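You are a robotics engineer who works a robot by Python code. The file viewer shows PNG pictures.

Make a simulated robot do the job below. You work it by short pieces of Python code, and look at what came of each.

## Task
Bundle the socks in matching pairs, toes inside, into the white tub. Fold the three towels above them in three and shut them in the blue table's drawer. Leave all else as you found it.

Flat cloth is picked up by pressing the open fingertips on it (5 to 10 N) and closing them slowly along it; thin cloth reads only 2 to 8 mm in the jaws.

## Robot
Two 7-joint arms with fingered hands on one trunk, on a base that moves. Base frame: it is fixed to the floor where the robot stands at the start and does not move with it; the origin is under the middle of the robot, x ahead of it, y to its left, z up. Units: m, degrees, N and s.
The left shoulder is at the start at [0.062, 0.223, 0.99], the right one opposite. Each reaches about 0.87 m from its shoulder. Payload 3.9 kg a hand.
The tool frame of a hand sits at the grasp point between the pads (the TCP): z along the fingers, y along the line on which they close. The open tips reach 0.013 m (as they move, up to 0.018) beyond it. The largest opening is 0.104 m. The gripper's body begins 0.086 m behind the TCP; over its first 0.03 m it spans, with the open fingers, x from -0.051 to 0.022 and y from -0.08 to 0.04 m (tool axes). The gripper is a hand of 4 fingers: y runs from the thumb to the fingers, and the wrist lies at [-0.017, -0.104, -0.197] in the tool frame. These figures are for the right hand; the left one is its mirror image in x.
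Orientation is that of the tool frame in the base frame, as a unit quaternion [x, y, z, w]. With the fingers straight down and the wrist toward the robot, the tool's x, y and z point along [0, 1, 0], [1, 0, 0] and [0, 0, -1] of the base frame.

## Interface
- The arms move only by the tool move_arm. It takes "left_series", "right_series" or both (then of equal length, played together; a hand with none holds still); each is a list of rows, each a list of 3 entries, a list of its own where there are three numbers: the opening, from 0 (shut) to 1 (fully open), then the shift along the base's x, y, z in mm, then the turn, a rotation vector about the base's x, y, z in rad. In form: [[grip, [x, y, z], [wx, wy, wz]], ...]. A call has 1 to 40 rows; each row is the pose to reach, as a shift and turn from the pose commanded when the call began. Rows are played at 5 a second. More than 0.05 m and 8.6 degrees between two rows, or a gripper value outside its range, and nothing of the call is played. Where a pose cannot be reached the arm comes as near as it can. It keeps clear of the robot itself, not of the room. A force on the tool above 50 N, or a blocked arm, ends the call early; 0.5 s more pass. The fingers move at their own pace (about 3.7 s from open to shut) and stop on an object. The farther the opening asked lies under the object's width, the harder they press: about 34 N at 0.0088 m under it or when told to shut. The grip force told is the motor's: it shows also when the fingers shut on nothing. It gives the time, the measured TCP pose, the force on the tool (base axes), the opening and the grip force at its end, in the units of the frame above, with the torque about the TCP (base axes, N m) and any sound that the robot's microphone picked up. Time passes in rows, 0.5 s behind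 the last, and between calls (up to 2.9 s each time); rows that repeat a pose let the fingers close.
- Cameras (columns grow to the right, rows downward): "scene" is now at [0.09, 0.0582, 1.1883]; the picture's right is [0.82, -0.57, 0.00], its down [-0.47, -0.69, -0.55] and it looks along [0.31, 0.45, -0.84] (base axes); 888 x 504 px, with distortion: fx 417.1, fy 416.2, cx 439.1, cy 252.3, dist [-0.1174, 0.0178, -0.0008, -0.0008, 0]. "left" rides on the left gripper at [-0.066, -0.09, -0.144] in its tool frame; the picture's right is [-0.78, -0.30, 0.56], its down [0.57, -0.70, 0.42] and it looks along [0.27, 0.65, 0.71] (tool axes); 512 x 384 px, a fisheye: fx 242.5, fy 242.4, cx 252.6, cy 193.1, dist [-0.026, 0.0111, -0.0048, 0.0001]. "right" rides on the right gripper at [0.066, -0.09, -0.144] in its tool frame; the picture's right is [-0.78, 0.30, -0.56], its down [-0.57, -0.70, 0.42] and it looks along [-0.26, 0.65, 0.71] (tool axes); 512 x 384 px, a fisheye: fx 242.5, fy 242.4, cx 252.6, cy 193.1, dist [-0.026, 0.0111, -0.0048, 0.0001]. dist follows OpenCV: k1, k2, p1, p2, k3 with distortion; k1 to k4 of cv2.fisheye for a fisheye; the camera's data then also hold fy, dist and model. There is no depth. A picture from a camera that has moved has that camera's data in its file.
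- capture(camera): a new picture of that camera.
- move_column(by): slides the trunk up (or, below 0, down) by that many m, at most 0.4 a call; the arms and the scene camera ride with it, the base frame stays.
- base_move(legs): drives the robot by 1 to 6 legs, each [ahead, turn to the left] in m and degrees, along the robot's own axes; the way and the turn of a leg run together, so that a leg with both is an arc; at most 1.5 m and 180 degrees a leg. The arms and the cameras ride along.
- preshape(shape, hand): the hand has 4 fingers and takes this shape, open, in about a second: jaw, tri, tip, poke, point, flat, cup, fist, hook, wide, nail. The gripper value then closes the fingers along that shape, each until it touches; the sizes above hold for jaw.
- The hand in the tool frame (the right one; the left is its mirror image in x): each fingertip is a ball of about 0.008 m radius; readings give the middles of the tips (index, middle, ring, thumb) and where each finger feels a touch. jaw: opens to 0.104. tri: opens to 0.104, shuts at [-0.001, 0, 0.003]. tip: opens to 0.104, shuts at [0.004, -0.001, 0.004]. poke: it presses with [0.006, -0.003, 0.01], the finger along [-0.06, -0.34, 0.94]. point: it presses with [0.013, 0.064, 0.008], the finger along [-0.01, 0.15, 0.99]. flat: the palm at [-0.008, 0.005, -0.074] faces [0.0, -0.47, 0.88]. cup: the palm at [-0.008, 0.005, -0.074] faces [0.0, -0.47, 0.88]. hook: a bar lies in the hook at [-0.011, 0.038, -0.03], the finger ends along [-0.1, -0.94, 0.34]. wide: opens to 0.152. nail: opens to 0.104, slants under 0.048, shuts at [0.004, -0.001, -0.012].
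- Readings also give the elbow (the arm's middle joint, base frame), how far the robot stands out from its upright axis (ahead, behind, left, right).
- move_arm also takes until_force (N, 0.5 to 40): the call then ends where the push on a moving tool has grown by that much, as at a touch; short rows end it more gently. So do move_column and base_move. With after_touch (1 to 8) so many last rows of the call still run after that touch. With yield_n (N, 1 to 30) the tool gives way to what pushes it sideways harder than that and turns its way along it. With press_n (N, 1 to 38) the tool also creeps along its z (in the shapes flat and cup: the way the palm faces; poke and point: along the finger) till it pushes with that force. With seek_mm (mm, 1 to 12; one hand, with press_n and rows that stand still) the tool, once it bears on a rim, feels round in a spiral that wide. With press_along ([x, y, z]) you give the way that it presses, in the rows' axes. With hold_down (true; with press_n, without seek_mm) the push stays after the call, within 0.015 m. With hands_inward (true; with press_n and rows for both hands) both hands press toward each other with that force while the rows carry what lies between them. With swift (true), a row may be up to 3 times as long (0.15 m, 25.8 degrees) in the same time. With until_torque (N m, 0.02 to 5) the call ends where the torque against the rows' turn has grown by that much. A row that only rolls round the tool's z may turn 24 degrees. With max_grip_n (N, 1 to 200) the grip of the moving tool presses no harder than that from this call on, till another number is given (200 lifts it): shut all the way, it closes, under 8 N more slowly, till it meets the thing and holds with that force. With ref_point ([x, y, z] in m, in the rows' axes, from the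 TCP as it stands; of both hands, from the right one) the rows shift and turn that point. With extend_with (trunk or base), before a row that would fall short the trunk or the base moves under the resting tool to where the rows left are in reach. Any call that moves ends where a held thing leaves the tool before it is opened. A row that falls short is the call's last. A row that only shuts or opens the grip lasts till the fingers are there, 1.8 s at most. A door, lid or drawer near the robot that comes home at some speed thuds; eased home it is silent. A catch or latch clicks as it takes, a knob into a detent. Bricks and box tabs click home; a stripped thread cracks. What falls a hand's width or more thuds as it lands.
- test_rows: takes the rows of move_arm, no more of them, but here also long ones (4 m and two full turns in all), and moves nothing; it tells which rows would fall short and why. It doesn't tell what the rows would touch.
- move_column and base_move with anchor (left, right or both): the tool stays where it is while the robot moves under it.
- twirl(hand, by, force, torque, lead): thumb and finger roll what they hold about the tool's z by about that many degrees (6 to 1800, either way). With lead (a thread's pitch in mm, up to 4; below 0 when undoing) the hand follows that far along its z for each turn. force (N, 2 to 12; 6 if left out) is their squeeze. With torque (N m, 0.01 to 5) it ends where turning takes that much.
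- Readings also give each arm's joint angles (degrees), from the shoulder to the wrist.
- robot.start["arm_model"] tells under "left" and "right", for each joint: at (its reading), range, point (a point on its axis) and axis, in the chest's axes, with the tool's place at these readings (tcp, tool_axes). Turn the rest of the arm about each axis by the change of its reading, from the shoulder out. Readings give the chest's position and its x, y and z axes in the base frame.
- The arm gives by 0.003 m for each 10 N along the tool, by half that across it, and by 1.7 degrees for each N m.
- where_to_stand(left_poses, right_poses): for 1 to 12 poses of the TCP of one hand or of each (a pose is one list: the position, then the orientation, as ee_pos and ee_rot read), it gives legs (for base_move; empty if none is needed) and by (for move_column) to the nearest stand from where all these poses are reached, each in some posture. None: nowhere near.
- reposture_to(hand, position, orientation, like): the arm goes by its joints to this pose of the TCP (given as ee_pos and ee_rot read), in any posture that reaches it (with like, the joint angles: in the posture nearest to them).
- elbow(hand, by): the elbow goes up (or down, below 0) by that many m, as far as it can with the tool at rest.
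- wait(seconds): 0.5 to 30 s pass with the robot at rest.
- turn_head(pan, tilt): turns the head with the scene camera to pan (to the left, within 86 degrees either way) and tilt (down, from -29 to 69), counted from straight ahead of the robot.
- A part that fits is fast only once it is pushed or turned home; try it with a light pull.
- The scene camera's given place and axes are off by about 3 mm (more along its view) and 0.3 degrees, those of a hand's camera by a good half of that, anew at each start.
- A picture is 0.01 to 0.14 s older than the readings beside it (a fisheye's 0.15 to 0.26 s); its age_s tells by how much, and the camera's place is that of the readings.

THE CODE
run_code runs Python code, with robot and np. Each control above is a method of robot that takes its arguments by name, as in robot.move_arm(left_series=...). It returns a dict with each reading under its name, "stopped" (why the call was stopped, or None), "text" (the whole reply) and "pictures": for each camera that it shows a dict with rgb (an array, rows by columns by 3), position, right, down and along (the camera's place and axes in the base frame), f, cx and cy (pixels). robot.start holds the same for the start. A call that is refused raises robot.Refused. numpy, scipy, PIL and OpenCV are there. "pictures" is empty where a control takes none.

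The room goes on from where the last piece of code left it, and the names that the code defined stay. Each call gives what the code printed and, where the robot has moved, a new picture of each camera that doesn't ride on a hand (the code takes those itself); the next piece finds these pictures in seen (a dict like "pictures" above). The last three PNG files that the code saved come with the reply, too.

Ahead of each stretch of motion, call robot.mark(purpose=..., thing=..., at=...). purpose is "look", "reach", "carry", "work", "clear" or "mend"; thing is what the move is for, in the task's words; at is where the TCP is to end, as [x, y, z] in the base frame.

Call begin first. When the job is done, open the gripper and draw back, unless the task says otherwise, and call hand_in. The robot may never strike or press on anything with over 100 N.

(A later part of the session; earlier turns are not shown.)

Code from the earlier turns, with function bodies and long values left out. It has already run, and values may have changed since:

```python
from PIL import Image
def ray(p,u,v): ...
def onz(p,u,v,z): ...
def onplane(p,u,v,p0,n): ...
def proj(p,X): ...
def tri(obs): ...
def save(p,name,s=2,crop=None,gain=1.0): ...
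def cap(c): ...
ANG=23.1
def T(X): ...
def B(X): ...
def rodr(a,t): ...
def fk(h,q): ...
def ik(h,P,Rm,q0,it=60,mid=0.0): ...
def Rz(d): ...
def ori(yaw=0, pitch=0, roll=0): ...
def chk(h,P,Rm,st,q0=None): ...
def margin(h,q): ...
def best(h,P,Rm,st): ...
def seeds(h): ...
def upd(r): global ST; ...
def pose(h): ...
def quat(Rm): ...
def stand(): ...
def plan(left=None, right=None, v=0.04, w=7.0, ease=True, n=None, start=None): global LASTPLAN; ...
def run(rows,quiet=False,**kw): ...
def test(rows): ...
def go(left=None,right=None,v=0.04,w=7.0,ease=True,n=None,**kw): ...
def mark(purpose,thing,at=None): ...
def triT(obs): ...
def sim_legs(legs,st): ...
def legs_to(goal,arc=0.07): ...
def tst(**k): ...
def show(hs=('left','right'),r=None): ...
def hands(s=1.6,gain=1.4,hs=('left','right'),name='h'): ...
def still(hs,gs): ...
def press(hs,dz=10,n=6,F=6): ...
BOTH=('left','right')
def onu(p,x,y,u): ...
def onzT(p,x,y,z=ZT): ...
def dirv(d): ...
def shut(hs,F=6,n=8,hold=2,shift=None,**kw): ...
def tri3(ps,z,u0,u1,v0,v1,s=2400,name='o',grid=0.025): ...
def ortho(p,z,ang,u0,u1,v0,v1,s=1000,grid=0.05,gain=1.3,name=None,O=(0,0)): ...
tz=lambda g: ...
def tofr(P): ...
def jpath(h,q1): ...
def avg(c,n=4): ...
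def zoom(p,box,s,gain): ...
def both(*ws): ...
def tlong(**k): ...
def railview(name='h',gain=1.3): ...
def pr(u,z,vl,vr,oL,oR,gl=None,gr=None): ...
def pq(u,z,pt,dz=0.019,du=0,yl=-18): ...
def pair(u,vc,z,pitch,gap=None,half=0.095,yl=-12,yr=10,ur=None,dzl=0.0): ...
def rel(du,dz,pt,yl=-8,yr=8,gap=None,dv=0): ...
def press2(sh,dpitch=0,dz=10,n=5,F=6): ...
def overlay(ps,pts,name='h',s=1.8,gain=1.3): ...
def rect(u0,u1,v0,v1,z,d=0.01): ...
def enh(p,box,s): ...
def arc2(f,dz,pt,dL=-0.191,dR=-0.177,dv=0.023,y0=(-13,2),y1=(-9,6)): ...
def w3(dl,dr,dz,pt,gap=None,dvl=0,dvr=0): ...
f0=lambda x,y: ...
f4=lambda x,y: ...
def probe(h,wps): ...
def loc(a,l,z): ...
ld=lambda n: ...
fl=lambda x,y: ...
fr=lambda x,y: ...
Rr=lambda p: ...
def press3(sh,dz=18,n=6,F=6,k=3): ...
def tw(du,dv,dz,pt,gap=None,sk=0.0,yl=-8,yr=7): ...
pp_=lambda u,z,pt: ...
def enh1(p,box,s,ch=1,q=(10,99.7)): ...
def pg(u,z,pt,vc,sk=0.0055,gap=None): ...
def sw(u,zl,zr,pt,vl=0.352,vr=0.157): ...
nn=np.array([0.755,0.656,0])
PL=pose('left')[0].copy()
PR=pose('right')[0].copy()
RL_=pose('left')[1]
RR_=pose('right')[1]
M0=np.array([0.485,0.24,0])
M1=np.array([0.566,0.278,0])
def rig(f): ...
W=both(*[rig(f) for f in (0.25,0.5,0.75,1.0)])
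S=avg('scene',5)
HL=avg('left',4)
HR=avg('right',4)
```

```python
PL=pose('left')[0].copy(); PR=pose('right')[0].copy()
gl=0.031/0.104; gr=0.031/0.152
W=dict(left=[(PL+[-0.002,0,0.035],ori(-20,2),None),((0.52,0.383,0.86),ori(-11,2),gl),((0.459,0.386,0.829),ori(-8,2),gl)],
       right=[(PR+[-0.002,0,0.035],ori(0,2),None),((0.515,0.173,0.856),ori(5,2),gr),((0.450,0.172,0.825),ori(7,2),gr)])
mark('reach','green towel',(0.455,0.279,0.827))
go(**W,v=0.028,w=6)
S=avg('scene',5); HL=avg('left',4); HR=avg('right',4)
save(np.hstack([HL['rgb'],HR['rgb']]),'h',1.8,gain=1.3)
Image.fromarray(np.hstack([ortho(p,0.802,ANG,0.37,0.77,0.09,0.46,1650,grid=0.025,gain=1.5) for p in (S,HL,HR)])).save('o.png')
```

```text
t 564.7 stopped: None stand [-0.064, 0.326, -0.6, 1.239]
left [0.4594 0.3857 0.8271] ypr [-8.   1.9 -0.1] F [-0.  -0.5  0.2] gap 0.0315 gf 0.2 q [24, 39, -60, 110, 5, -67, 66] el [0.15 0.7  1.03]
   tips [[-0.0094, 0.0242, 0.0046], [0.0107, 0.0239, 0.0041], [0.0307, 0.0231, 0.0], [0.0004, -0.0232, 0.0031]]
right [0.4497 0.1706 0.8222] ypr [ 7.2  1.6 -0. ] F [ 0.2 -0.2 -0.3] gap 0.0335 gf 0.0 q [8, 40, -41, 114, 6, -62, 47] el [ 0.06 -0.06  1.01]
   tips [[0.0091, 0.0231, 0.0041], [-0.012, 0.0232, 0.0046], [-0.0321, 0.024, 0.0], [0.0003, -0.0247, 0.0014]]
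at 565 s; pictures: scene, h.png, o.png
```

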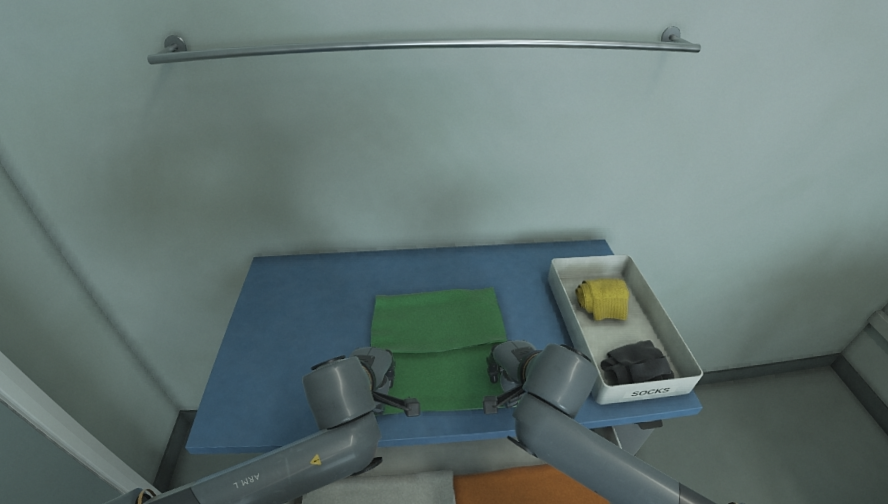

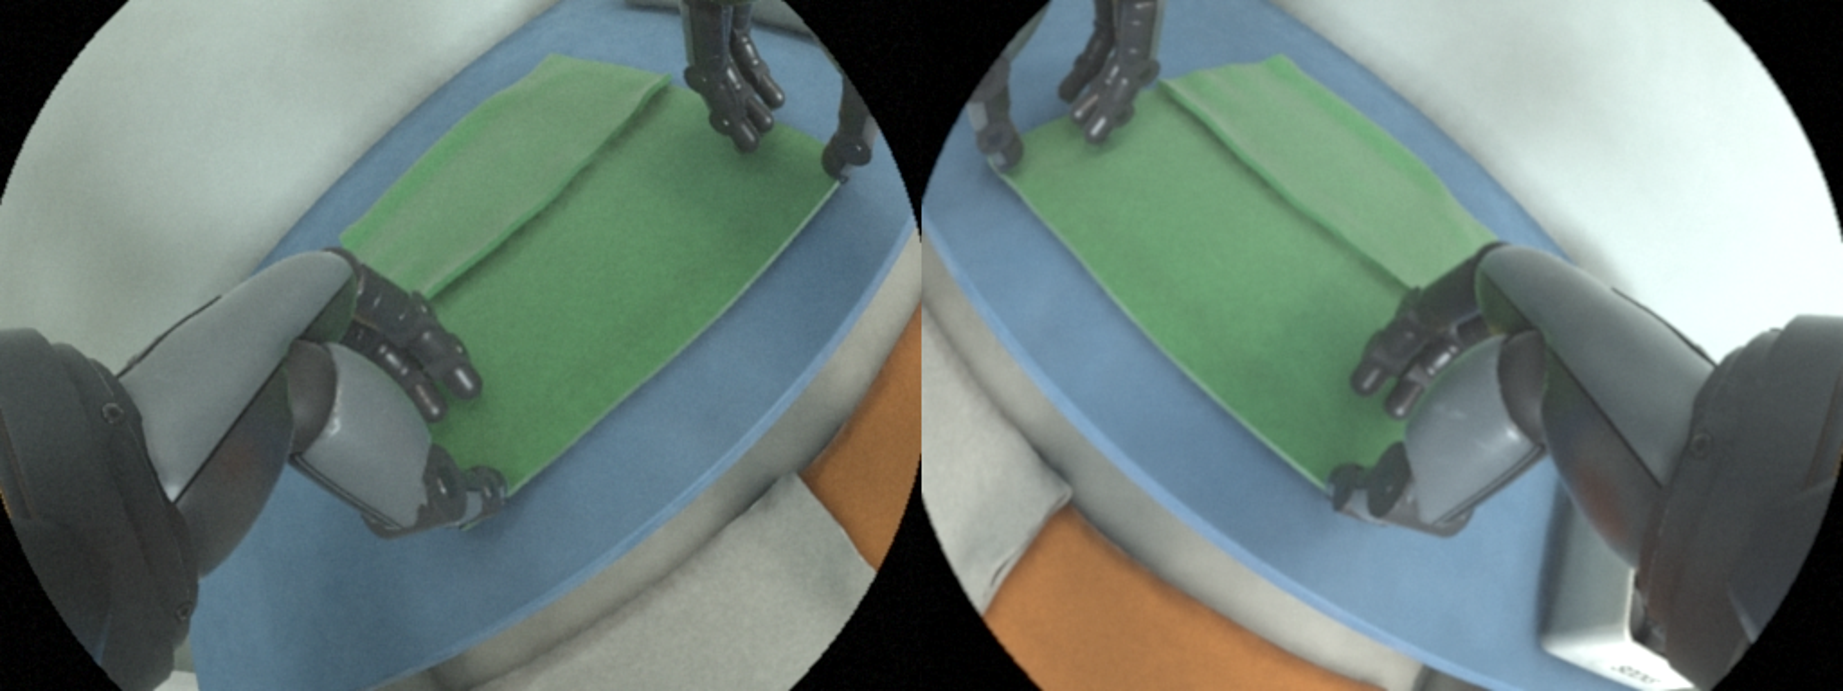

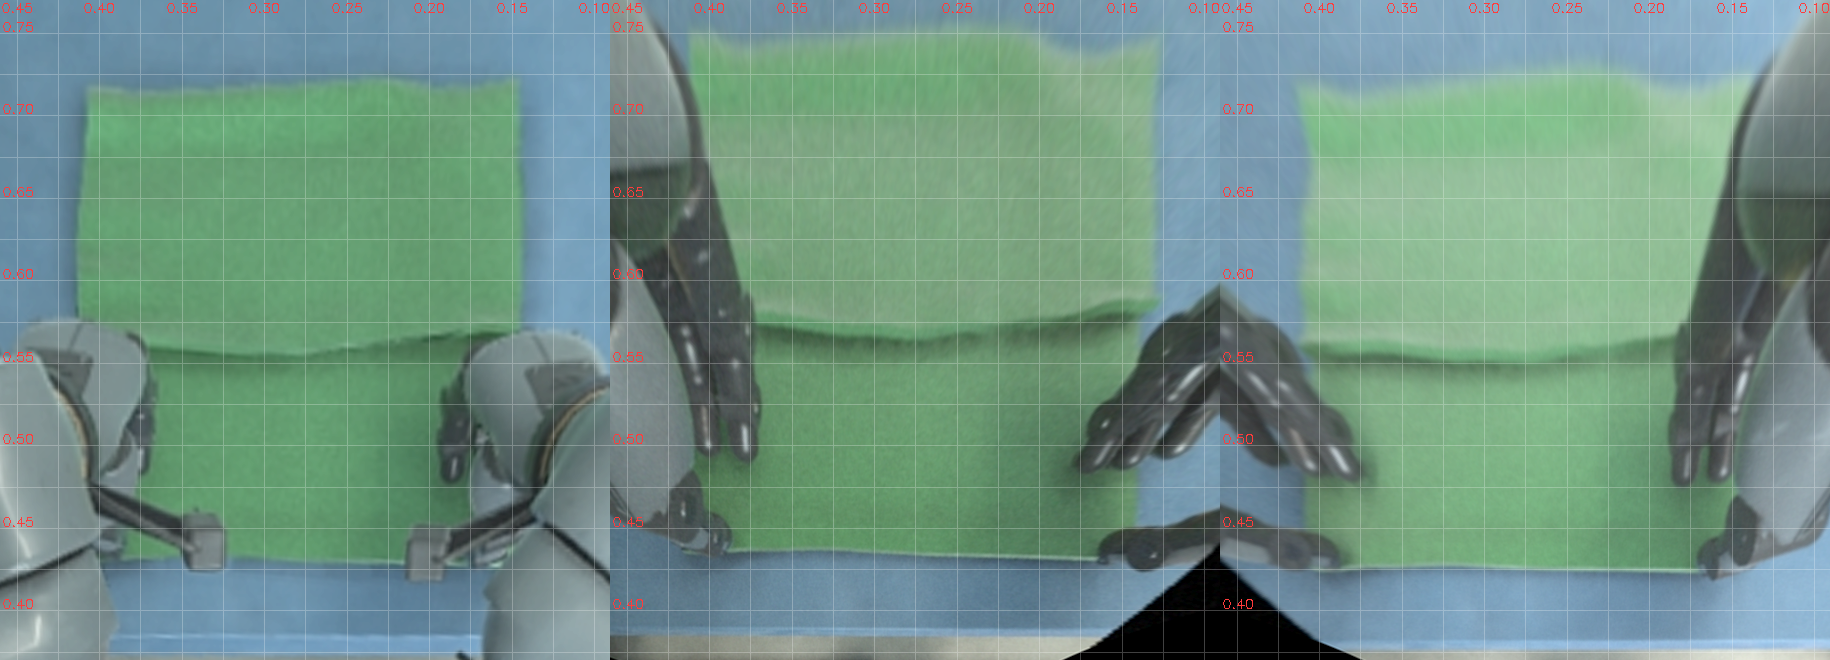

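```python
mark('work','green towel',(0.466,0.279,0.813))
press2({'left':[0.002,0,0],'right':[0.002,0,0]},dz=9)
shut(BOTH,6,n=7,shift=[0.010,0,0],max_grip_n=16)
S=avg('scene',4); HL=avg('left',3); HR=avg('right',3)
save(np.hstack([HL['rgb'],HR['rgb']]),'h',1.8,gain=1.3)
Image.fromarray(np.hstack([ortho(p,0.802,ANG,0.37,0.77,0.09,0.46,1650,grid=0.025,gain=1.5) for p in (S,HL,HR)])).save('o.png')
```

```text
t 566.2 stopped: None stand [-0.064, 0.326, -0.6, 1.239]
left [0.4617 0.3853 0.8163] ypr [-8.1  2.1 -0.1] F [-0.9 -0.4  7. ] gap 0.0315 gf 0.1 q [24, 38, -60, 108, 4, -65, 66] el [0.15 0.7  1.03]
   tips [[-0.009, 0.0228, 0.0043], [0.0111, 0.0232, 0.0041], [0.0307, 0.0231, 0.0], [0.0004, -0.0232, 0.0031]]
right [0.4521 0.1711 0.8113] ypr [ 7.2  2.  -0. ] F [1.2 0.1 4.9] gap 0.0244 gf 2.2 q [7, 39, -42, 112, 5, -60, 48] el [ 0.06 -0.06  1.  ]
   tips [[0.0081, 0.017, 0.0035], [-0.0109, 0.019, 0.0034], [-0.0314, 0.0151, -0.0003], [0.0012, -0.0145, 0.0009]]
  | left_mean force: [-0.89, -0.12, 7.52]
  | right_mean force: [0.52, 0.11, 5.45]
t 568.6 stopped: None stand [-0.064, 0.326, -0.6, 1.239]
left [0.4705 0.3845 0.8151] ypr [-8.1  2.3 -0.1] F [-1.7 -0.6  6.3] gap 0.0091 gf 15.8 q [25, 37, -60, 106, 5, -64, 65] el [0.15 0.69 1.03]
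   tips [[-0.0078, 0.0105, 0.0034], [0.0106, 0.0113, 0.0032], [0.0298, 0.0068, -0.0005], [-0.0008, -0.0064, 0.0]]
right [0.4609 0.1716 0.8112] ypr [7.3 1.9 0.1] F [-0.9  0.8  6.4] gap 0.0101 gf 15.3 q [9, 38, -42, 110, 6, -60, 47] el [ 0.07 -0.06  1.  ]
   tips [[0.008, 0.0095, 0.0032], [-0.011, 0.0119, 0.0022], [-0.0305, 0.0073, -0.0001], [0.0, -0.0074, -0.001]]
  | left_mean force: [-1.43, -1.28, 6.42]
  | right_mean force: [-1.54, 0.28, 6.26]
at 569 s; pictures: scene, h.png, o.png
```

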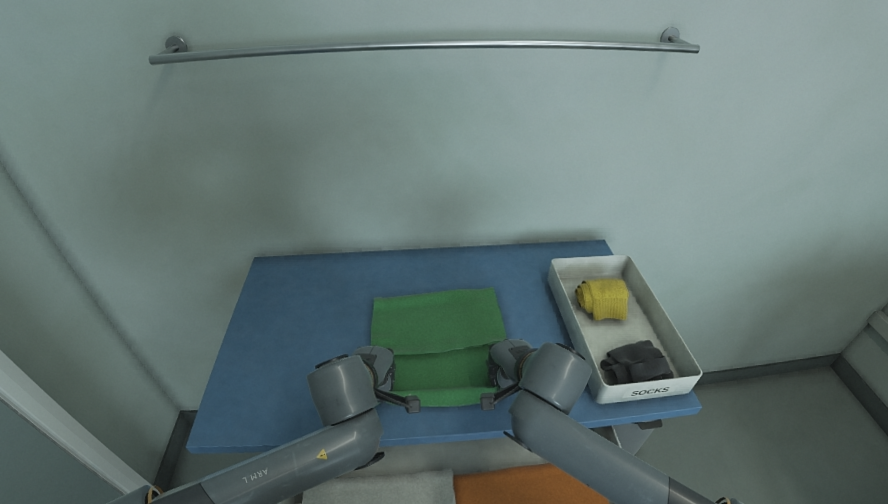

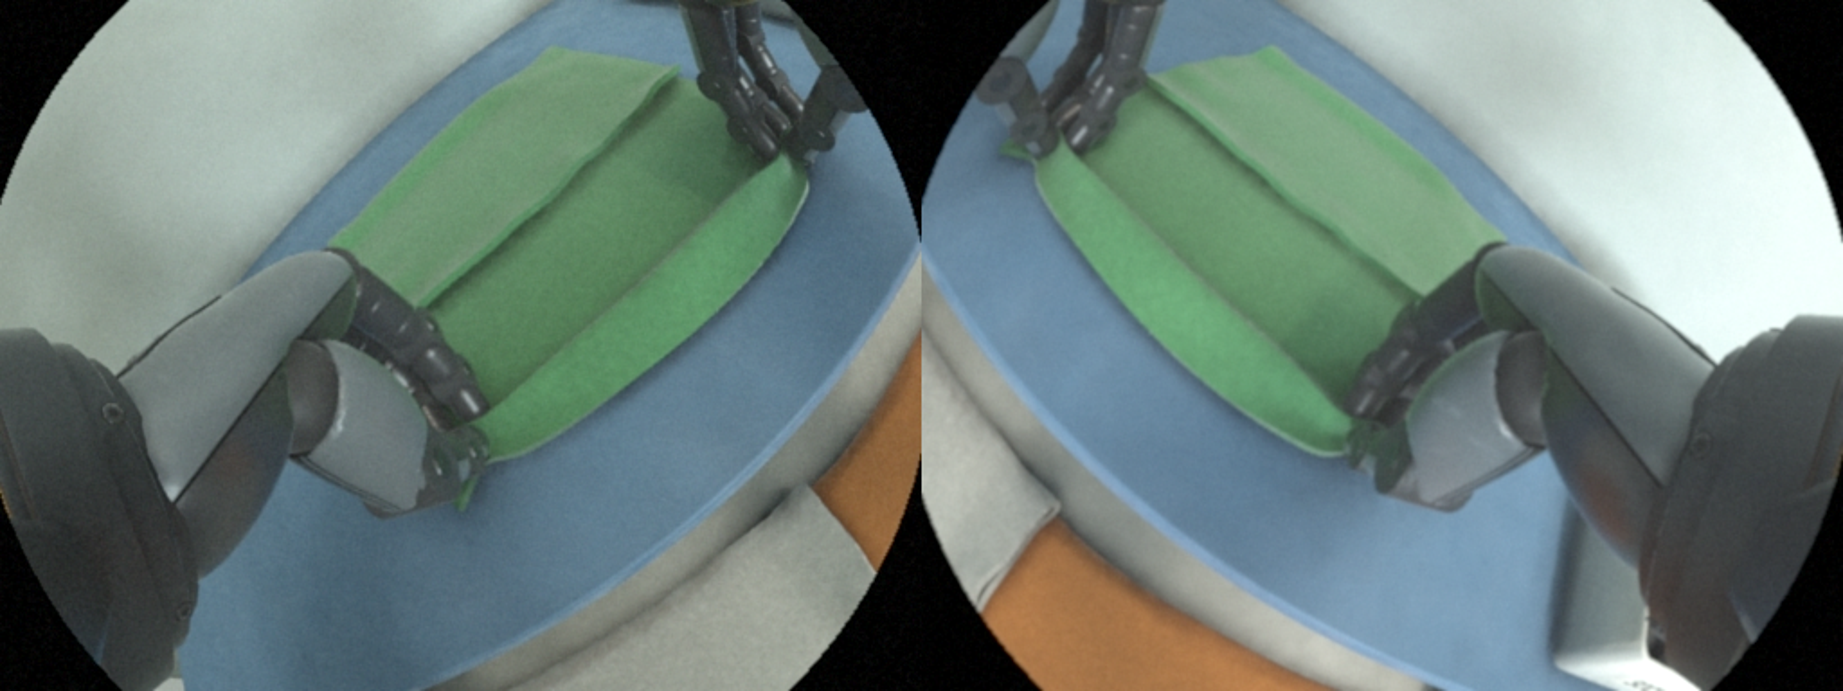

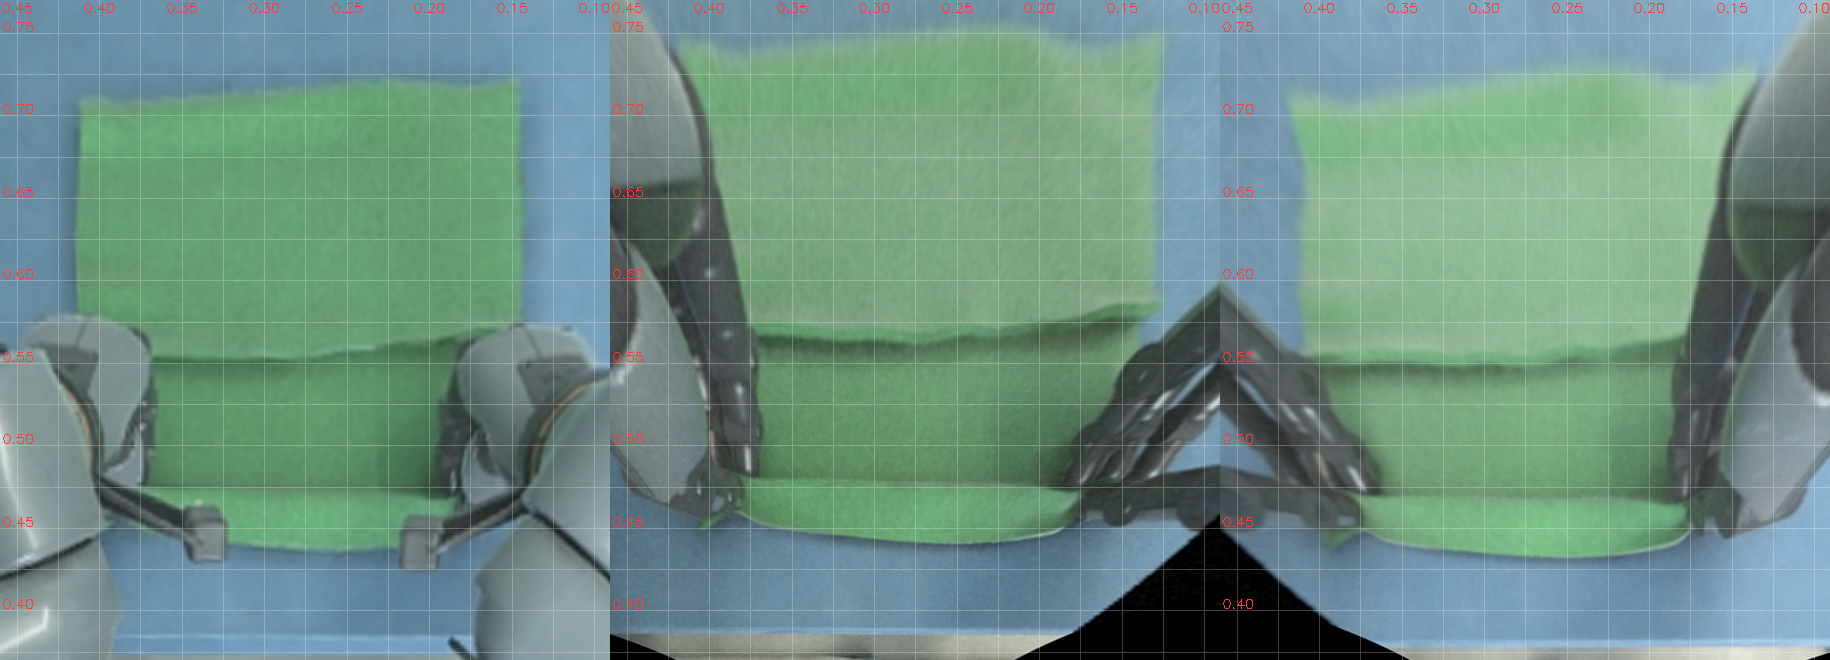

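```python
import inspect
show()
```

```text
t 568.6 stopped: None stand [-0.064, 0.326, -0.6, 1.239]
left [0.4705 0.3845 0.8151] ypr [-8.1  2.3 -0.1] F [-1.7 -0.6  6.3] gap 0.0091 gf 15.8 q [25, 37, -60, 106, 5, -64, 65] el [0.15 0.69 1.03]
   tips [[-0.0078, 0.0105, 0.0034], [0.0106, 0.0113, 0.0032], [0.0298, 0.0068, -0.0005], [-0.0008, -0.0064, 0.0]]
right [0.4609 0.1716 0.8112] ypr [7.3 1.9 0.1] F [-0.9  0.8  6.4] gap 0.0101 gf 15.3 q [9, 38, -42, 110, 6, -60, 47] el [ 0.07 -0.06  1.  ]
   tips [[0.008, 0.0095, 0.0032], [-0.011, 0.0119, 0.0022], [-0.0305, 0.0073, -0.0001], [0.0, -0.0074, -0.001]]
  | left_mean force: [-1.43, -1.28, 6.42]
  | right_mean force: [-1.54, 0.28, 6.26]
at 569 s; pictures: none, as the robot has not moved
```

```python
p=avg('scene',3); save(p['rgb'],'s',1.5)
ortho(p,0.805,ANG,0.35,0.85,0.05,0.5,s=1800,name='o')
hands(1.8,1.3)
```

```text
at 569 s; pictures: s.png, o.png, h.png
```

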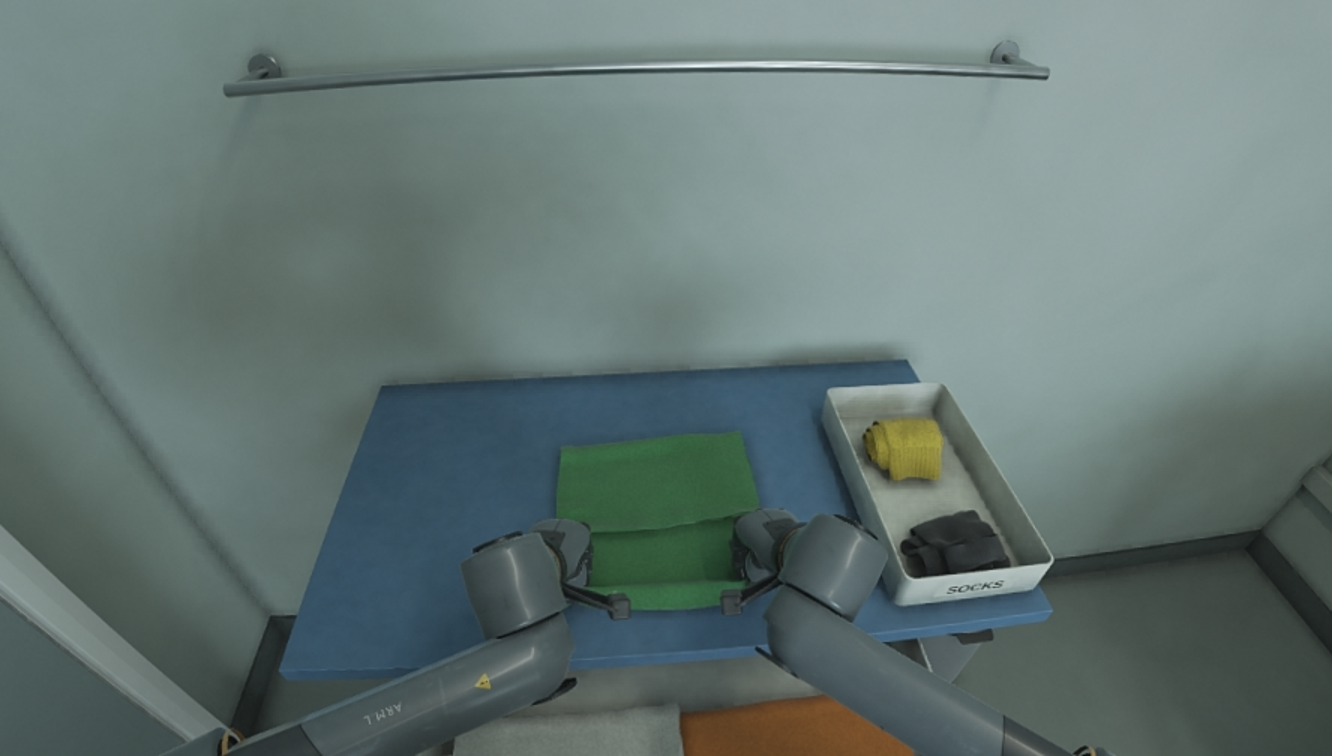

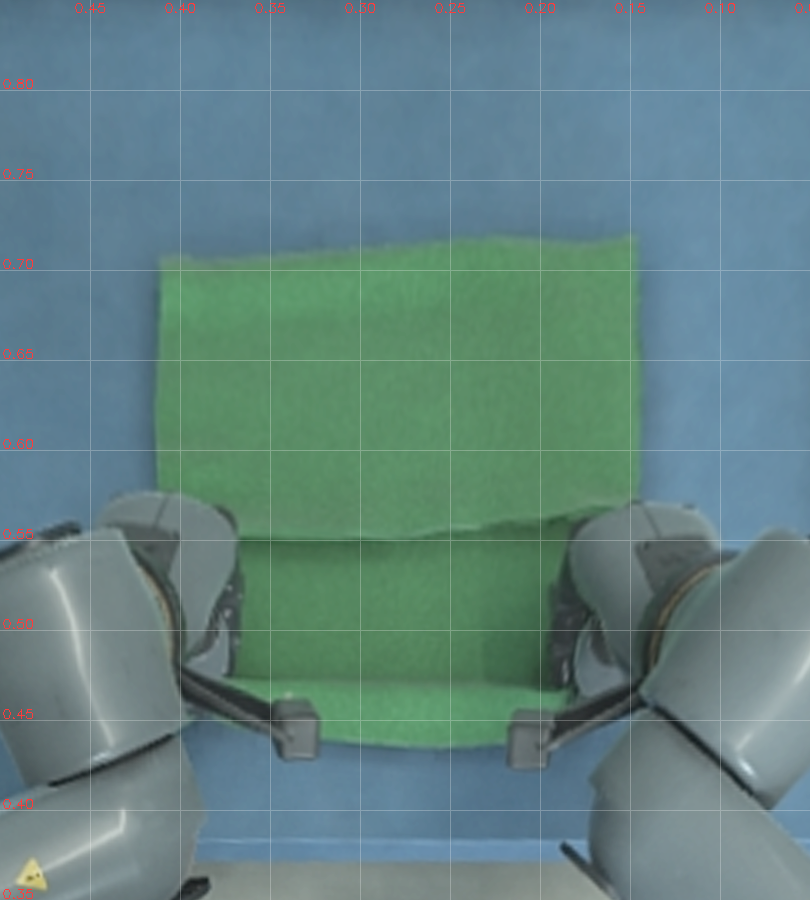

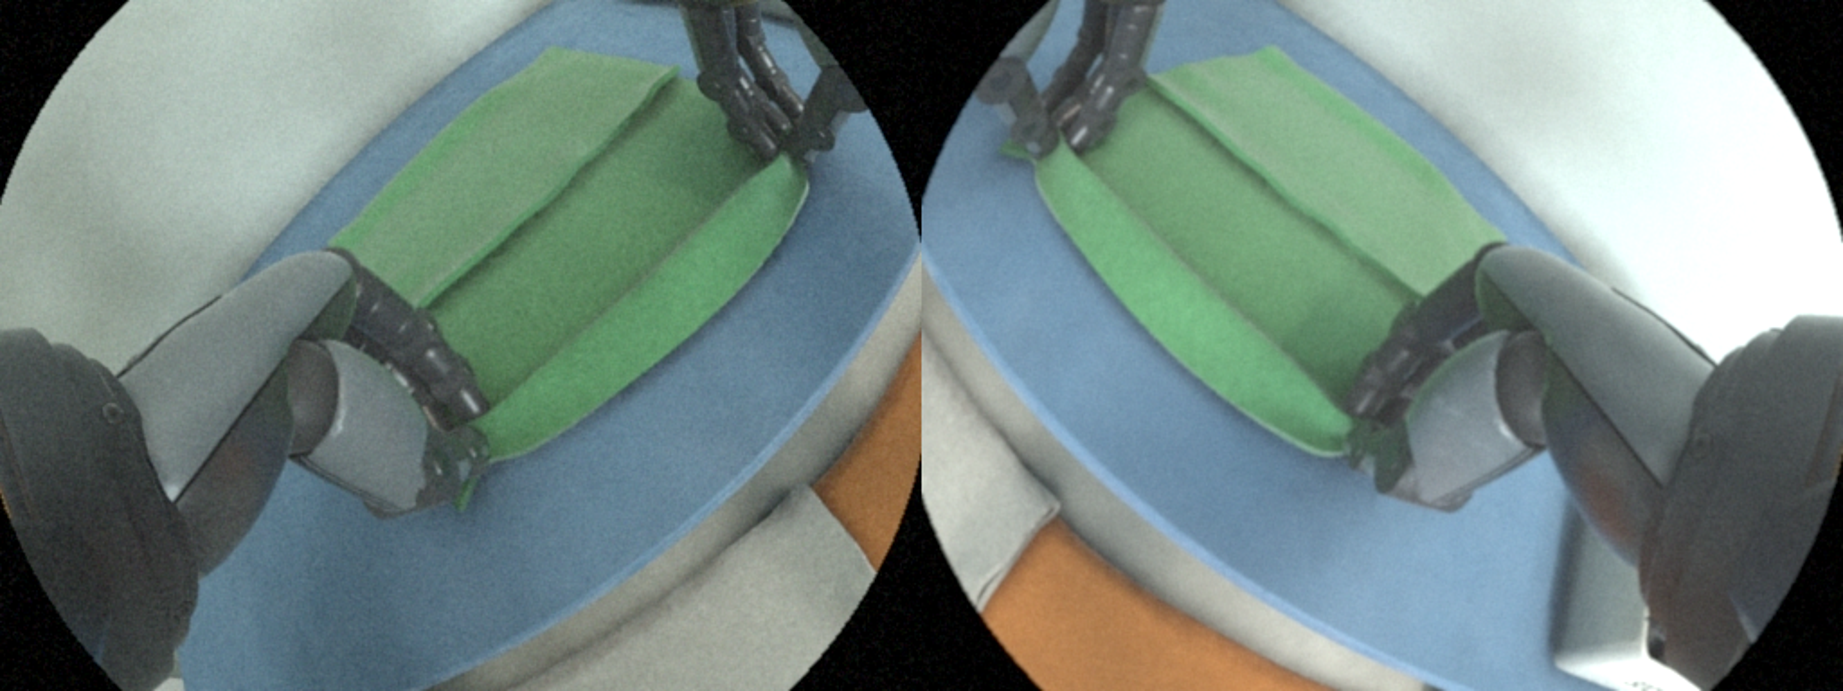

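```python
PL=pose('left')[0]; PR=pose('right')[0]
def arc(D,pe,sk=0.009):
    return both(tw(0.07*D,0,0.04,0,sk=0.002),tw(0.35*D,0,0.08,-0.25*abs(pe),sk=0.005),tw(0.58*D,0,0.086,-0.5*abs(pe),sk=0.007),tw(0.86*D,0,0.06,-0.8*abs(pe),sk=sk),tw(D,0,0.024,pe,sk=sk))
for pe in (-20,-25,-30,-35):
    print(pe); tst(**arc(0.19,pe))
```

```text
-20
8 ['every row is in reach']
-25
8 ['left hand would fall short: row 8 (row 8: the arm is stretched; short by 0.016 m and 2.0 degrees; the last pose is in reach with the trunk moved by -0.1 m; with extend_with the robot looks for a place from which the rows are in reach)', 'right hand would fall short: row 8 (row 8: the arm is stretched; short by 0.015 m and 2.0 degrees; the last pose is in reach with the trunk moved by -0.1 m; with extend_with the robot looks for a place from which the rows are in reach)']
-30
8 ['left hand would fall short: row 7, 8 (row 7: the arm is stretched; short by 0.014 m and 2.0 degrees; no clear posture reaches the last pose from here; it does with the base 0.1 m ahead and 0.0 to the left; it does with the tool turned by [8.0, -29.0, 0.0] degrees about the base axes; with extend_with the robot looks for a place from which the rows are in reach)', 'right hand would fall short: row 7, 8 (row 7: the arm is stretched; short by 0.015 m and 2.0 degrees; no clear posture reaches the last pose from here; it does with the base 0.1 m ahead and 0.0 to the left; it does with the tool turned by [15.0, -26.0, 0.0] degrees about the base axes; with extend_with the robot looks for a place from which the rows are in reach)']
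-35
8 ['left hand would fall short: row 7, 8 (row 7: the arm is stretched; short by 0.027 m and 4.0 degrees; no clear posture reaches the last pose from here; it does with the base 0.1 m ahead and 0.0 to the left and the trunk moved by -0.15; it does with the tool turned by [8.0, -29.0, 0.0] degrees about the base axes; with extend_with the robot looks for a place from which the rows are in reach)', 'right hand would fall short: row 7, 8 (row 7: the arm is stretched; short by 0.025 m and 4.0 degrees; no clear posture reaches the last pose from here; it does with the base 0.1 m ahead and 0.0 to the left and the trunk moved by -0.15; it does with the tool turned by [15.0, -26.0, 0.0] degrees about the base axes; with extend_with the robot looks for a place from which the rows are in reach)']
at 569 s; pictures: scene
```

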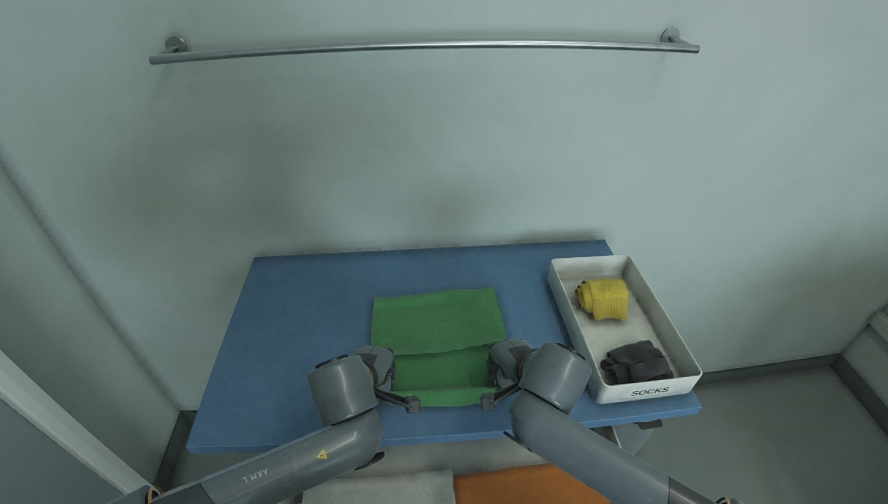

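```python
D=0.186; pe=-18; sk=0.009
mark('work','green towel',(0.65,0.278,0.835))
go(**both(tw(0.08*D,0,0.036,0,sk=0.002),tw(0.33*D,0,0.068,-4,sk=0.005),tw(0.58*D,0,0.073,-9,sk=0.007),tw(0.86*D,0,0.052,-14,sk=sk),tw(D,0,0.024,pe,sk=sk)),v=0.025)
p=avg('scene',3); save(p['rgb'],'s',1.5)
ortho(p,0.805,ANG,0.35,0.85,0.05,0.5,s=1800,name='o')
hands(1.8,1.3)
```

```text
t 571.6 stopped: None stand [-0.064, 0.326, -0.6, 1.239]
left [0.6486 0.3863 0.8355] ypr [ -8.2 -18.2   0.1] F [-0.  -0.3  0. ] gap 0.0049 gf 15.7 q [64, 11, -54, 36, 50, -62, 29] el [0.29 0.52 1.13]
   tips [[-0.0072, 0.0102, 0.004], [0.011, 0.0105, 0.004], [0.03, 0.0048, 0.0001], [-0.0018, -0.0057, 0.0016]]
right [0.6567 0.1712 0.832 ] ypr [  6.7 -18.1  -0.2] F [-0.1  0.1 -0.1] gap 0.0057 gf 16.2 q [60, 15, -43, 36, 44, -63, 18] el [0.28 0.1  1.12]
   tips [[0.0074, 0.0092, 0.0031], [-0.0111, 0.0091, 0.0027], [-0.0296, 0.005, -0.0003], [-0.0008, -0.0053, 0.0006]]
at 572 s; pictures: scene, s.png, o.png, h.png
```

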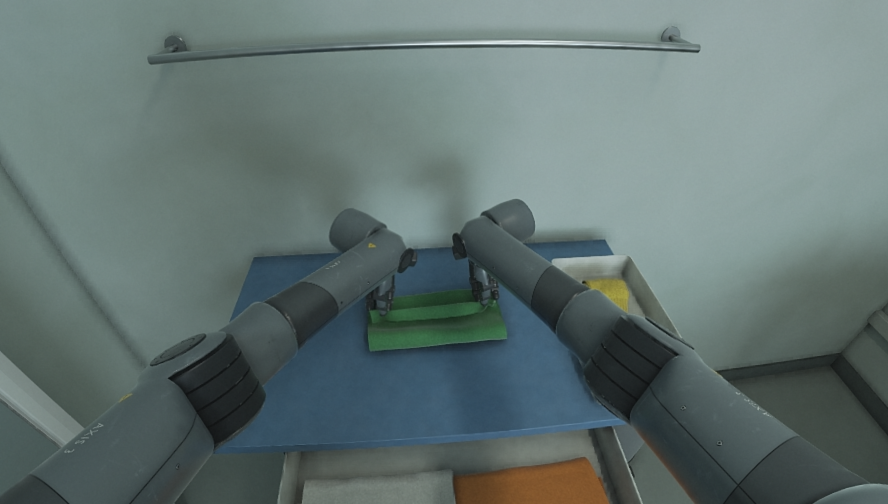

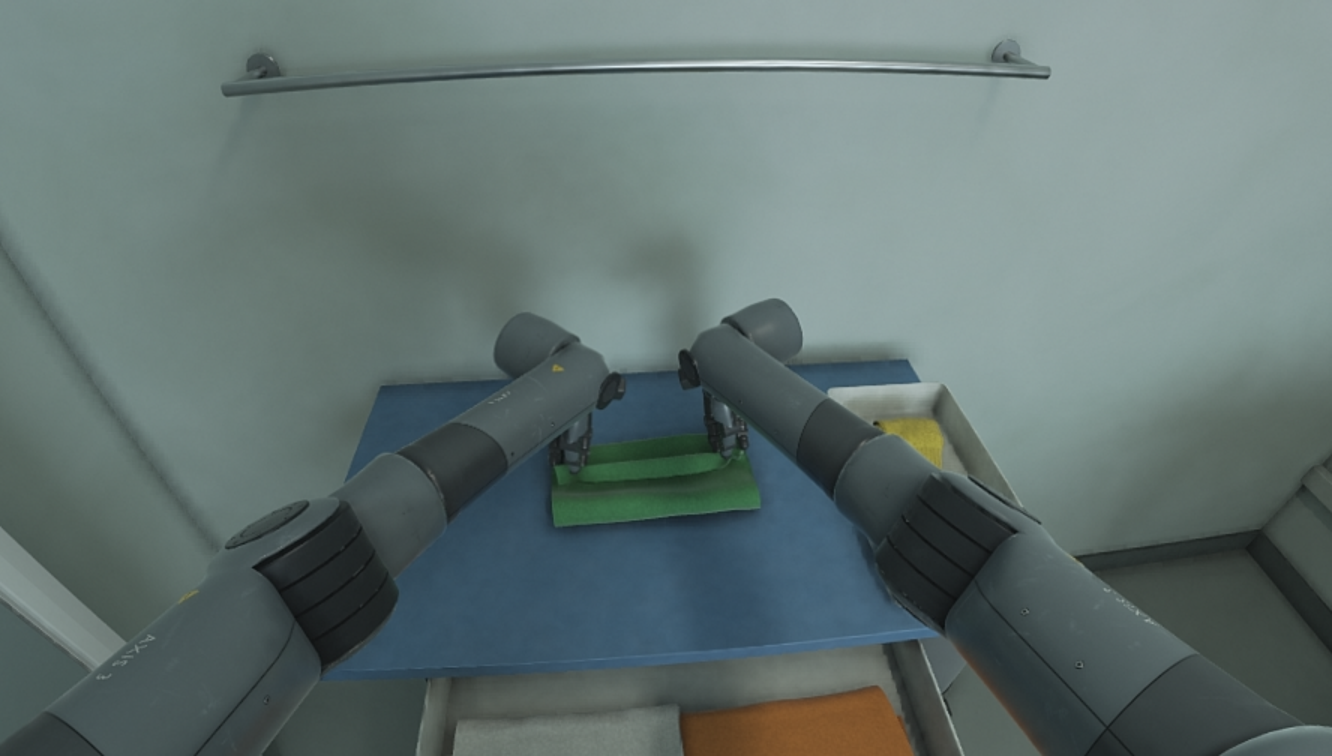

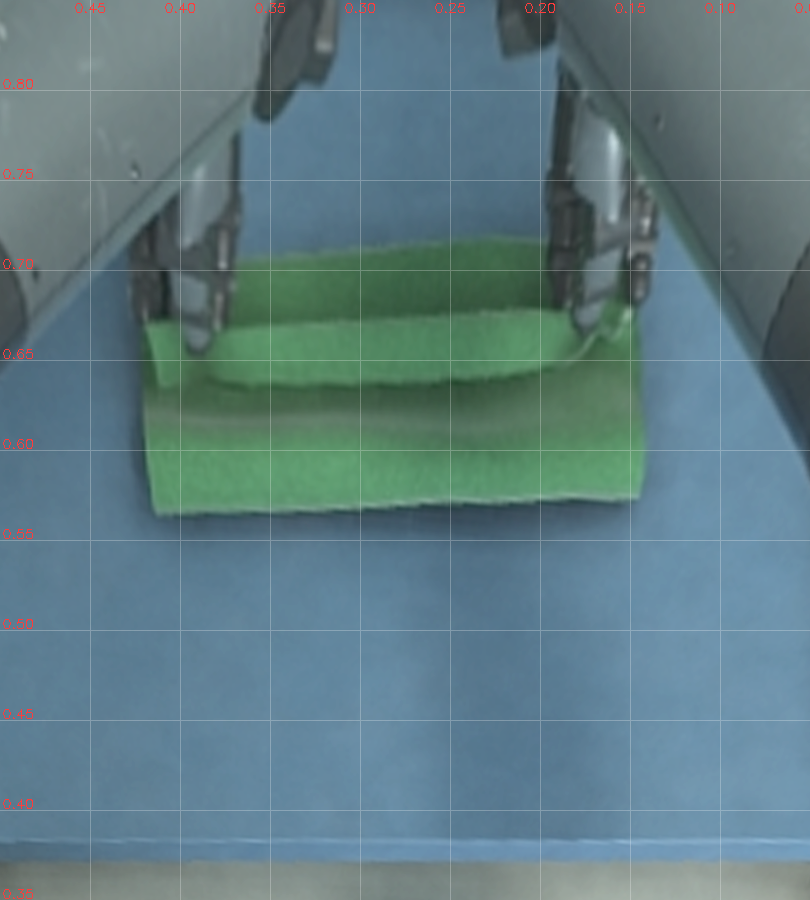

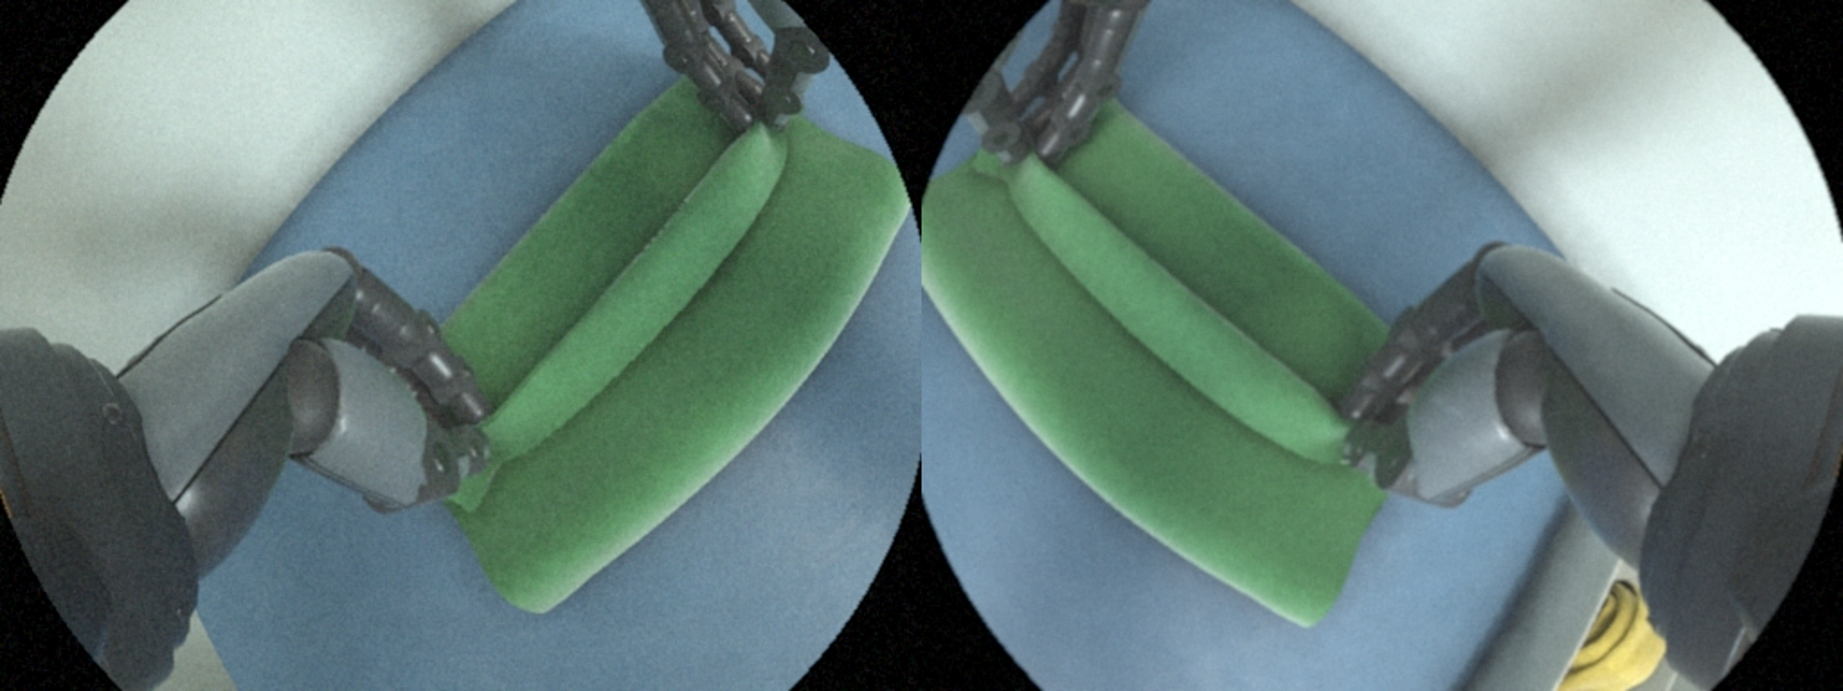

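```python
PL=pose('left')[0]; PR=pose('right')[0]
mark('clear','green towel',(0.655,0.278,0.84))
go(**both(tw(0.003,0,0.005,-17,gap=0.052)),n=6,ease=False)
p=avg('scene',3)
ortho(p,0.805,ANG,0.45,0.8,0.05,0.5,s=1800,name='o')
hands(1.8,1.3)
```

```text
t 573.3 stopped: None stand [-0.064, 0.326, -0.6, 1.239]
left [0.6518 0.3854 0.8396] ypr [ -7.6 -17.2   0. ] F [-0.2 -0.1  0. ] gap 0.0484 gf 0.0 q [63, 12, -54, 38, 48, -62, 30] el [0.29 0.53 1.13]
   tips [[-0.0095, 0.0333, 0.0038], [0.0107, 0.0337, 0.0046], [0.0325, 0.0338, -0.0001], [-0.0006, -0.0332, 0.0026]]
right [0.6599 0.1708 0.8365] ypr [  7.2 -17.    0.1] F [-0.  -0.1 -0.5] gap 0.0484 gf 0.0 q [59, 16, -42, 38, 44, -63, 18] el [0.28 0.09 1.12]
   tips [[0.0098, 0.0326, 0.0047], [-0.0107, 0.0327, 0.0051], [-0.0316, 0.0326, -0.0003], [-0.0003, -0.0339, 0.0019]]
at 573 s; pictures: scene, o.png, h.png
```

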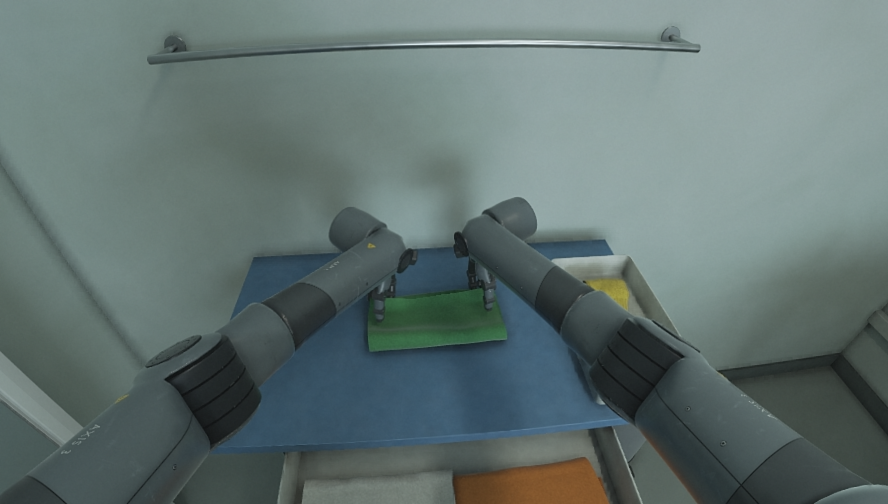

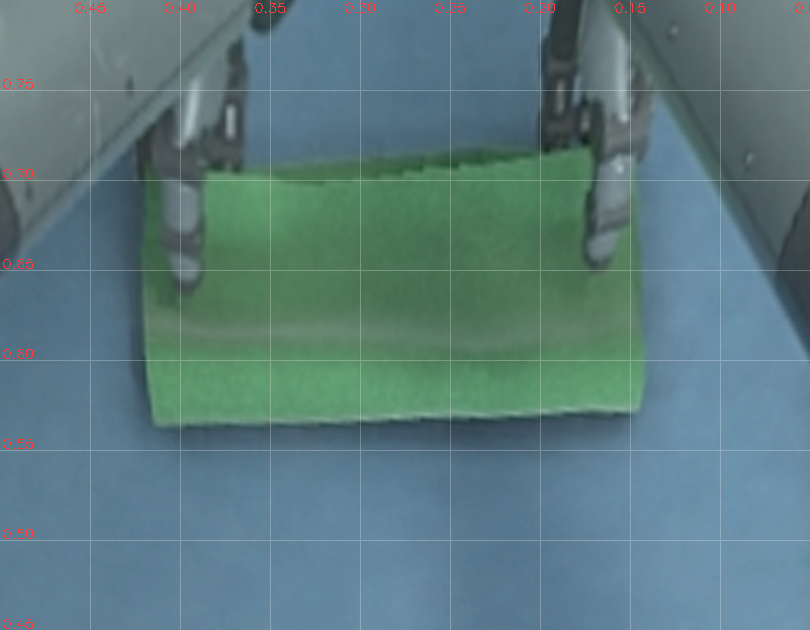

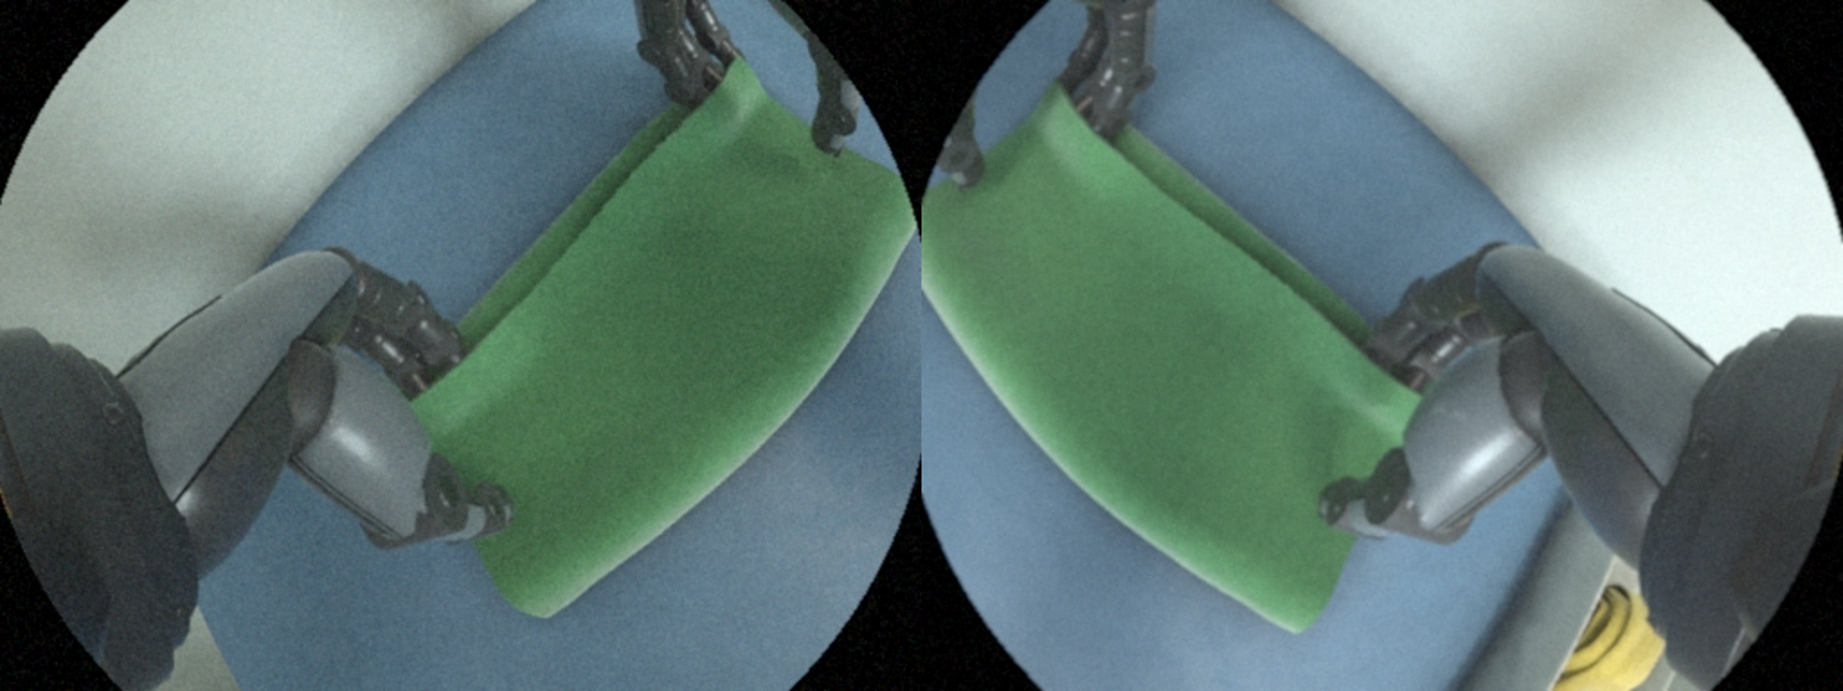

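```python
PL=pose('left')[0]; PR=pose('right')[0]
W=both(tw(0.014,0,0.010,-14),tw(0.016,0,0.04,-9),tw(-0.03,0,0.045,0),
  (((0.592,0.380,0.858),ori(-8,4),0.04/0.104),((0.592,0.174,0.854),ori(7,4),0.04/0.152)))
tst(**W)
mark('reach','green towel',(0.592,0.277,0.856))
go(**W,v=0.025)
p=avg('scene',3); save(p['rgb'],'s',1.5)
ortho(p,0.805,ANG,0.45,0.8,0.05,0.5,s=1800,name='o')
hands(1.8,1.3)
```

```text
6 ['every row is in reach']
t 575.4 stopped: None stand [-0.064, 0.326, -0.6, 1.238]
left [0.5916 0.3808 0.8589] ypr [-8.1  4.1  0.1] F [ 0.1 -0.3  0. ] gap 0.0403 gf 0.1 q [40, 31, -56, 87, 16, -60, 57] el [0.22 0.65 1.05]
   tips [[-0.0089, 0.0264, 0.0035], [0.0107, 0.0277, 0.0043], [0.0321, 0.0282, 0.0001], [0.0002, -0.0283, 0.0027]]
right [0.5914 0.1743 0.8539] ypr [ 6.8  3.9 -0. ] F [-0.1 -0.2 -0.3] gap 0.0393 gf 0.1 q [29, 32, -40, 90, 18, -59, 41] el [ 0.17 -0.02  1.03]
   tips [[0.0088, 0.0273, 0.004], [-0.0105, 0.0296, 0.0028], [-0.0321, 0.028, 0.0001], [0.0001, -0.0261, 0.0017]]
at 575 s; pictures: scene, s.png, o.png, h.png
```

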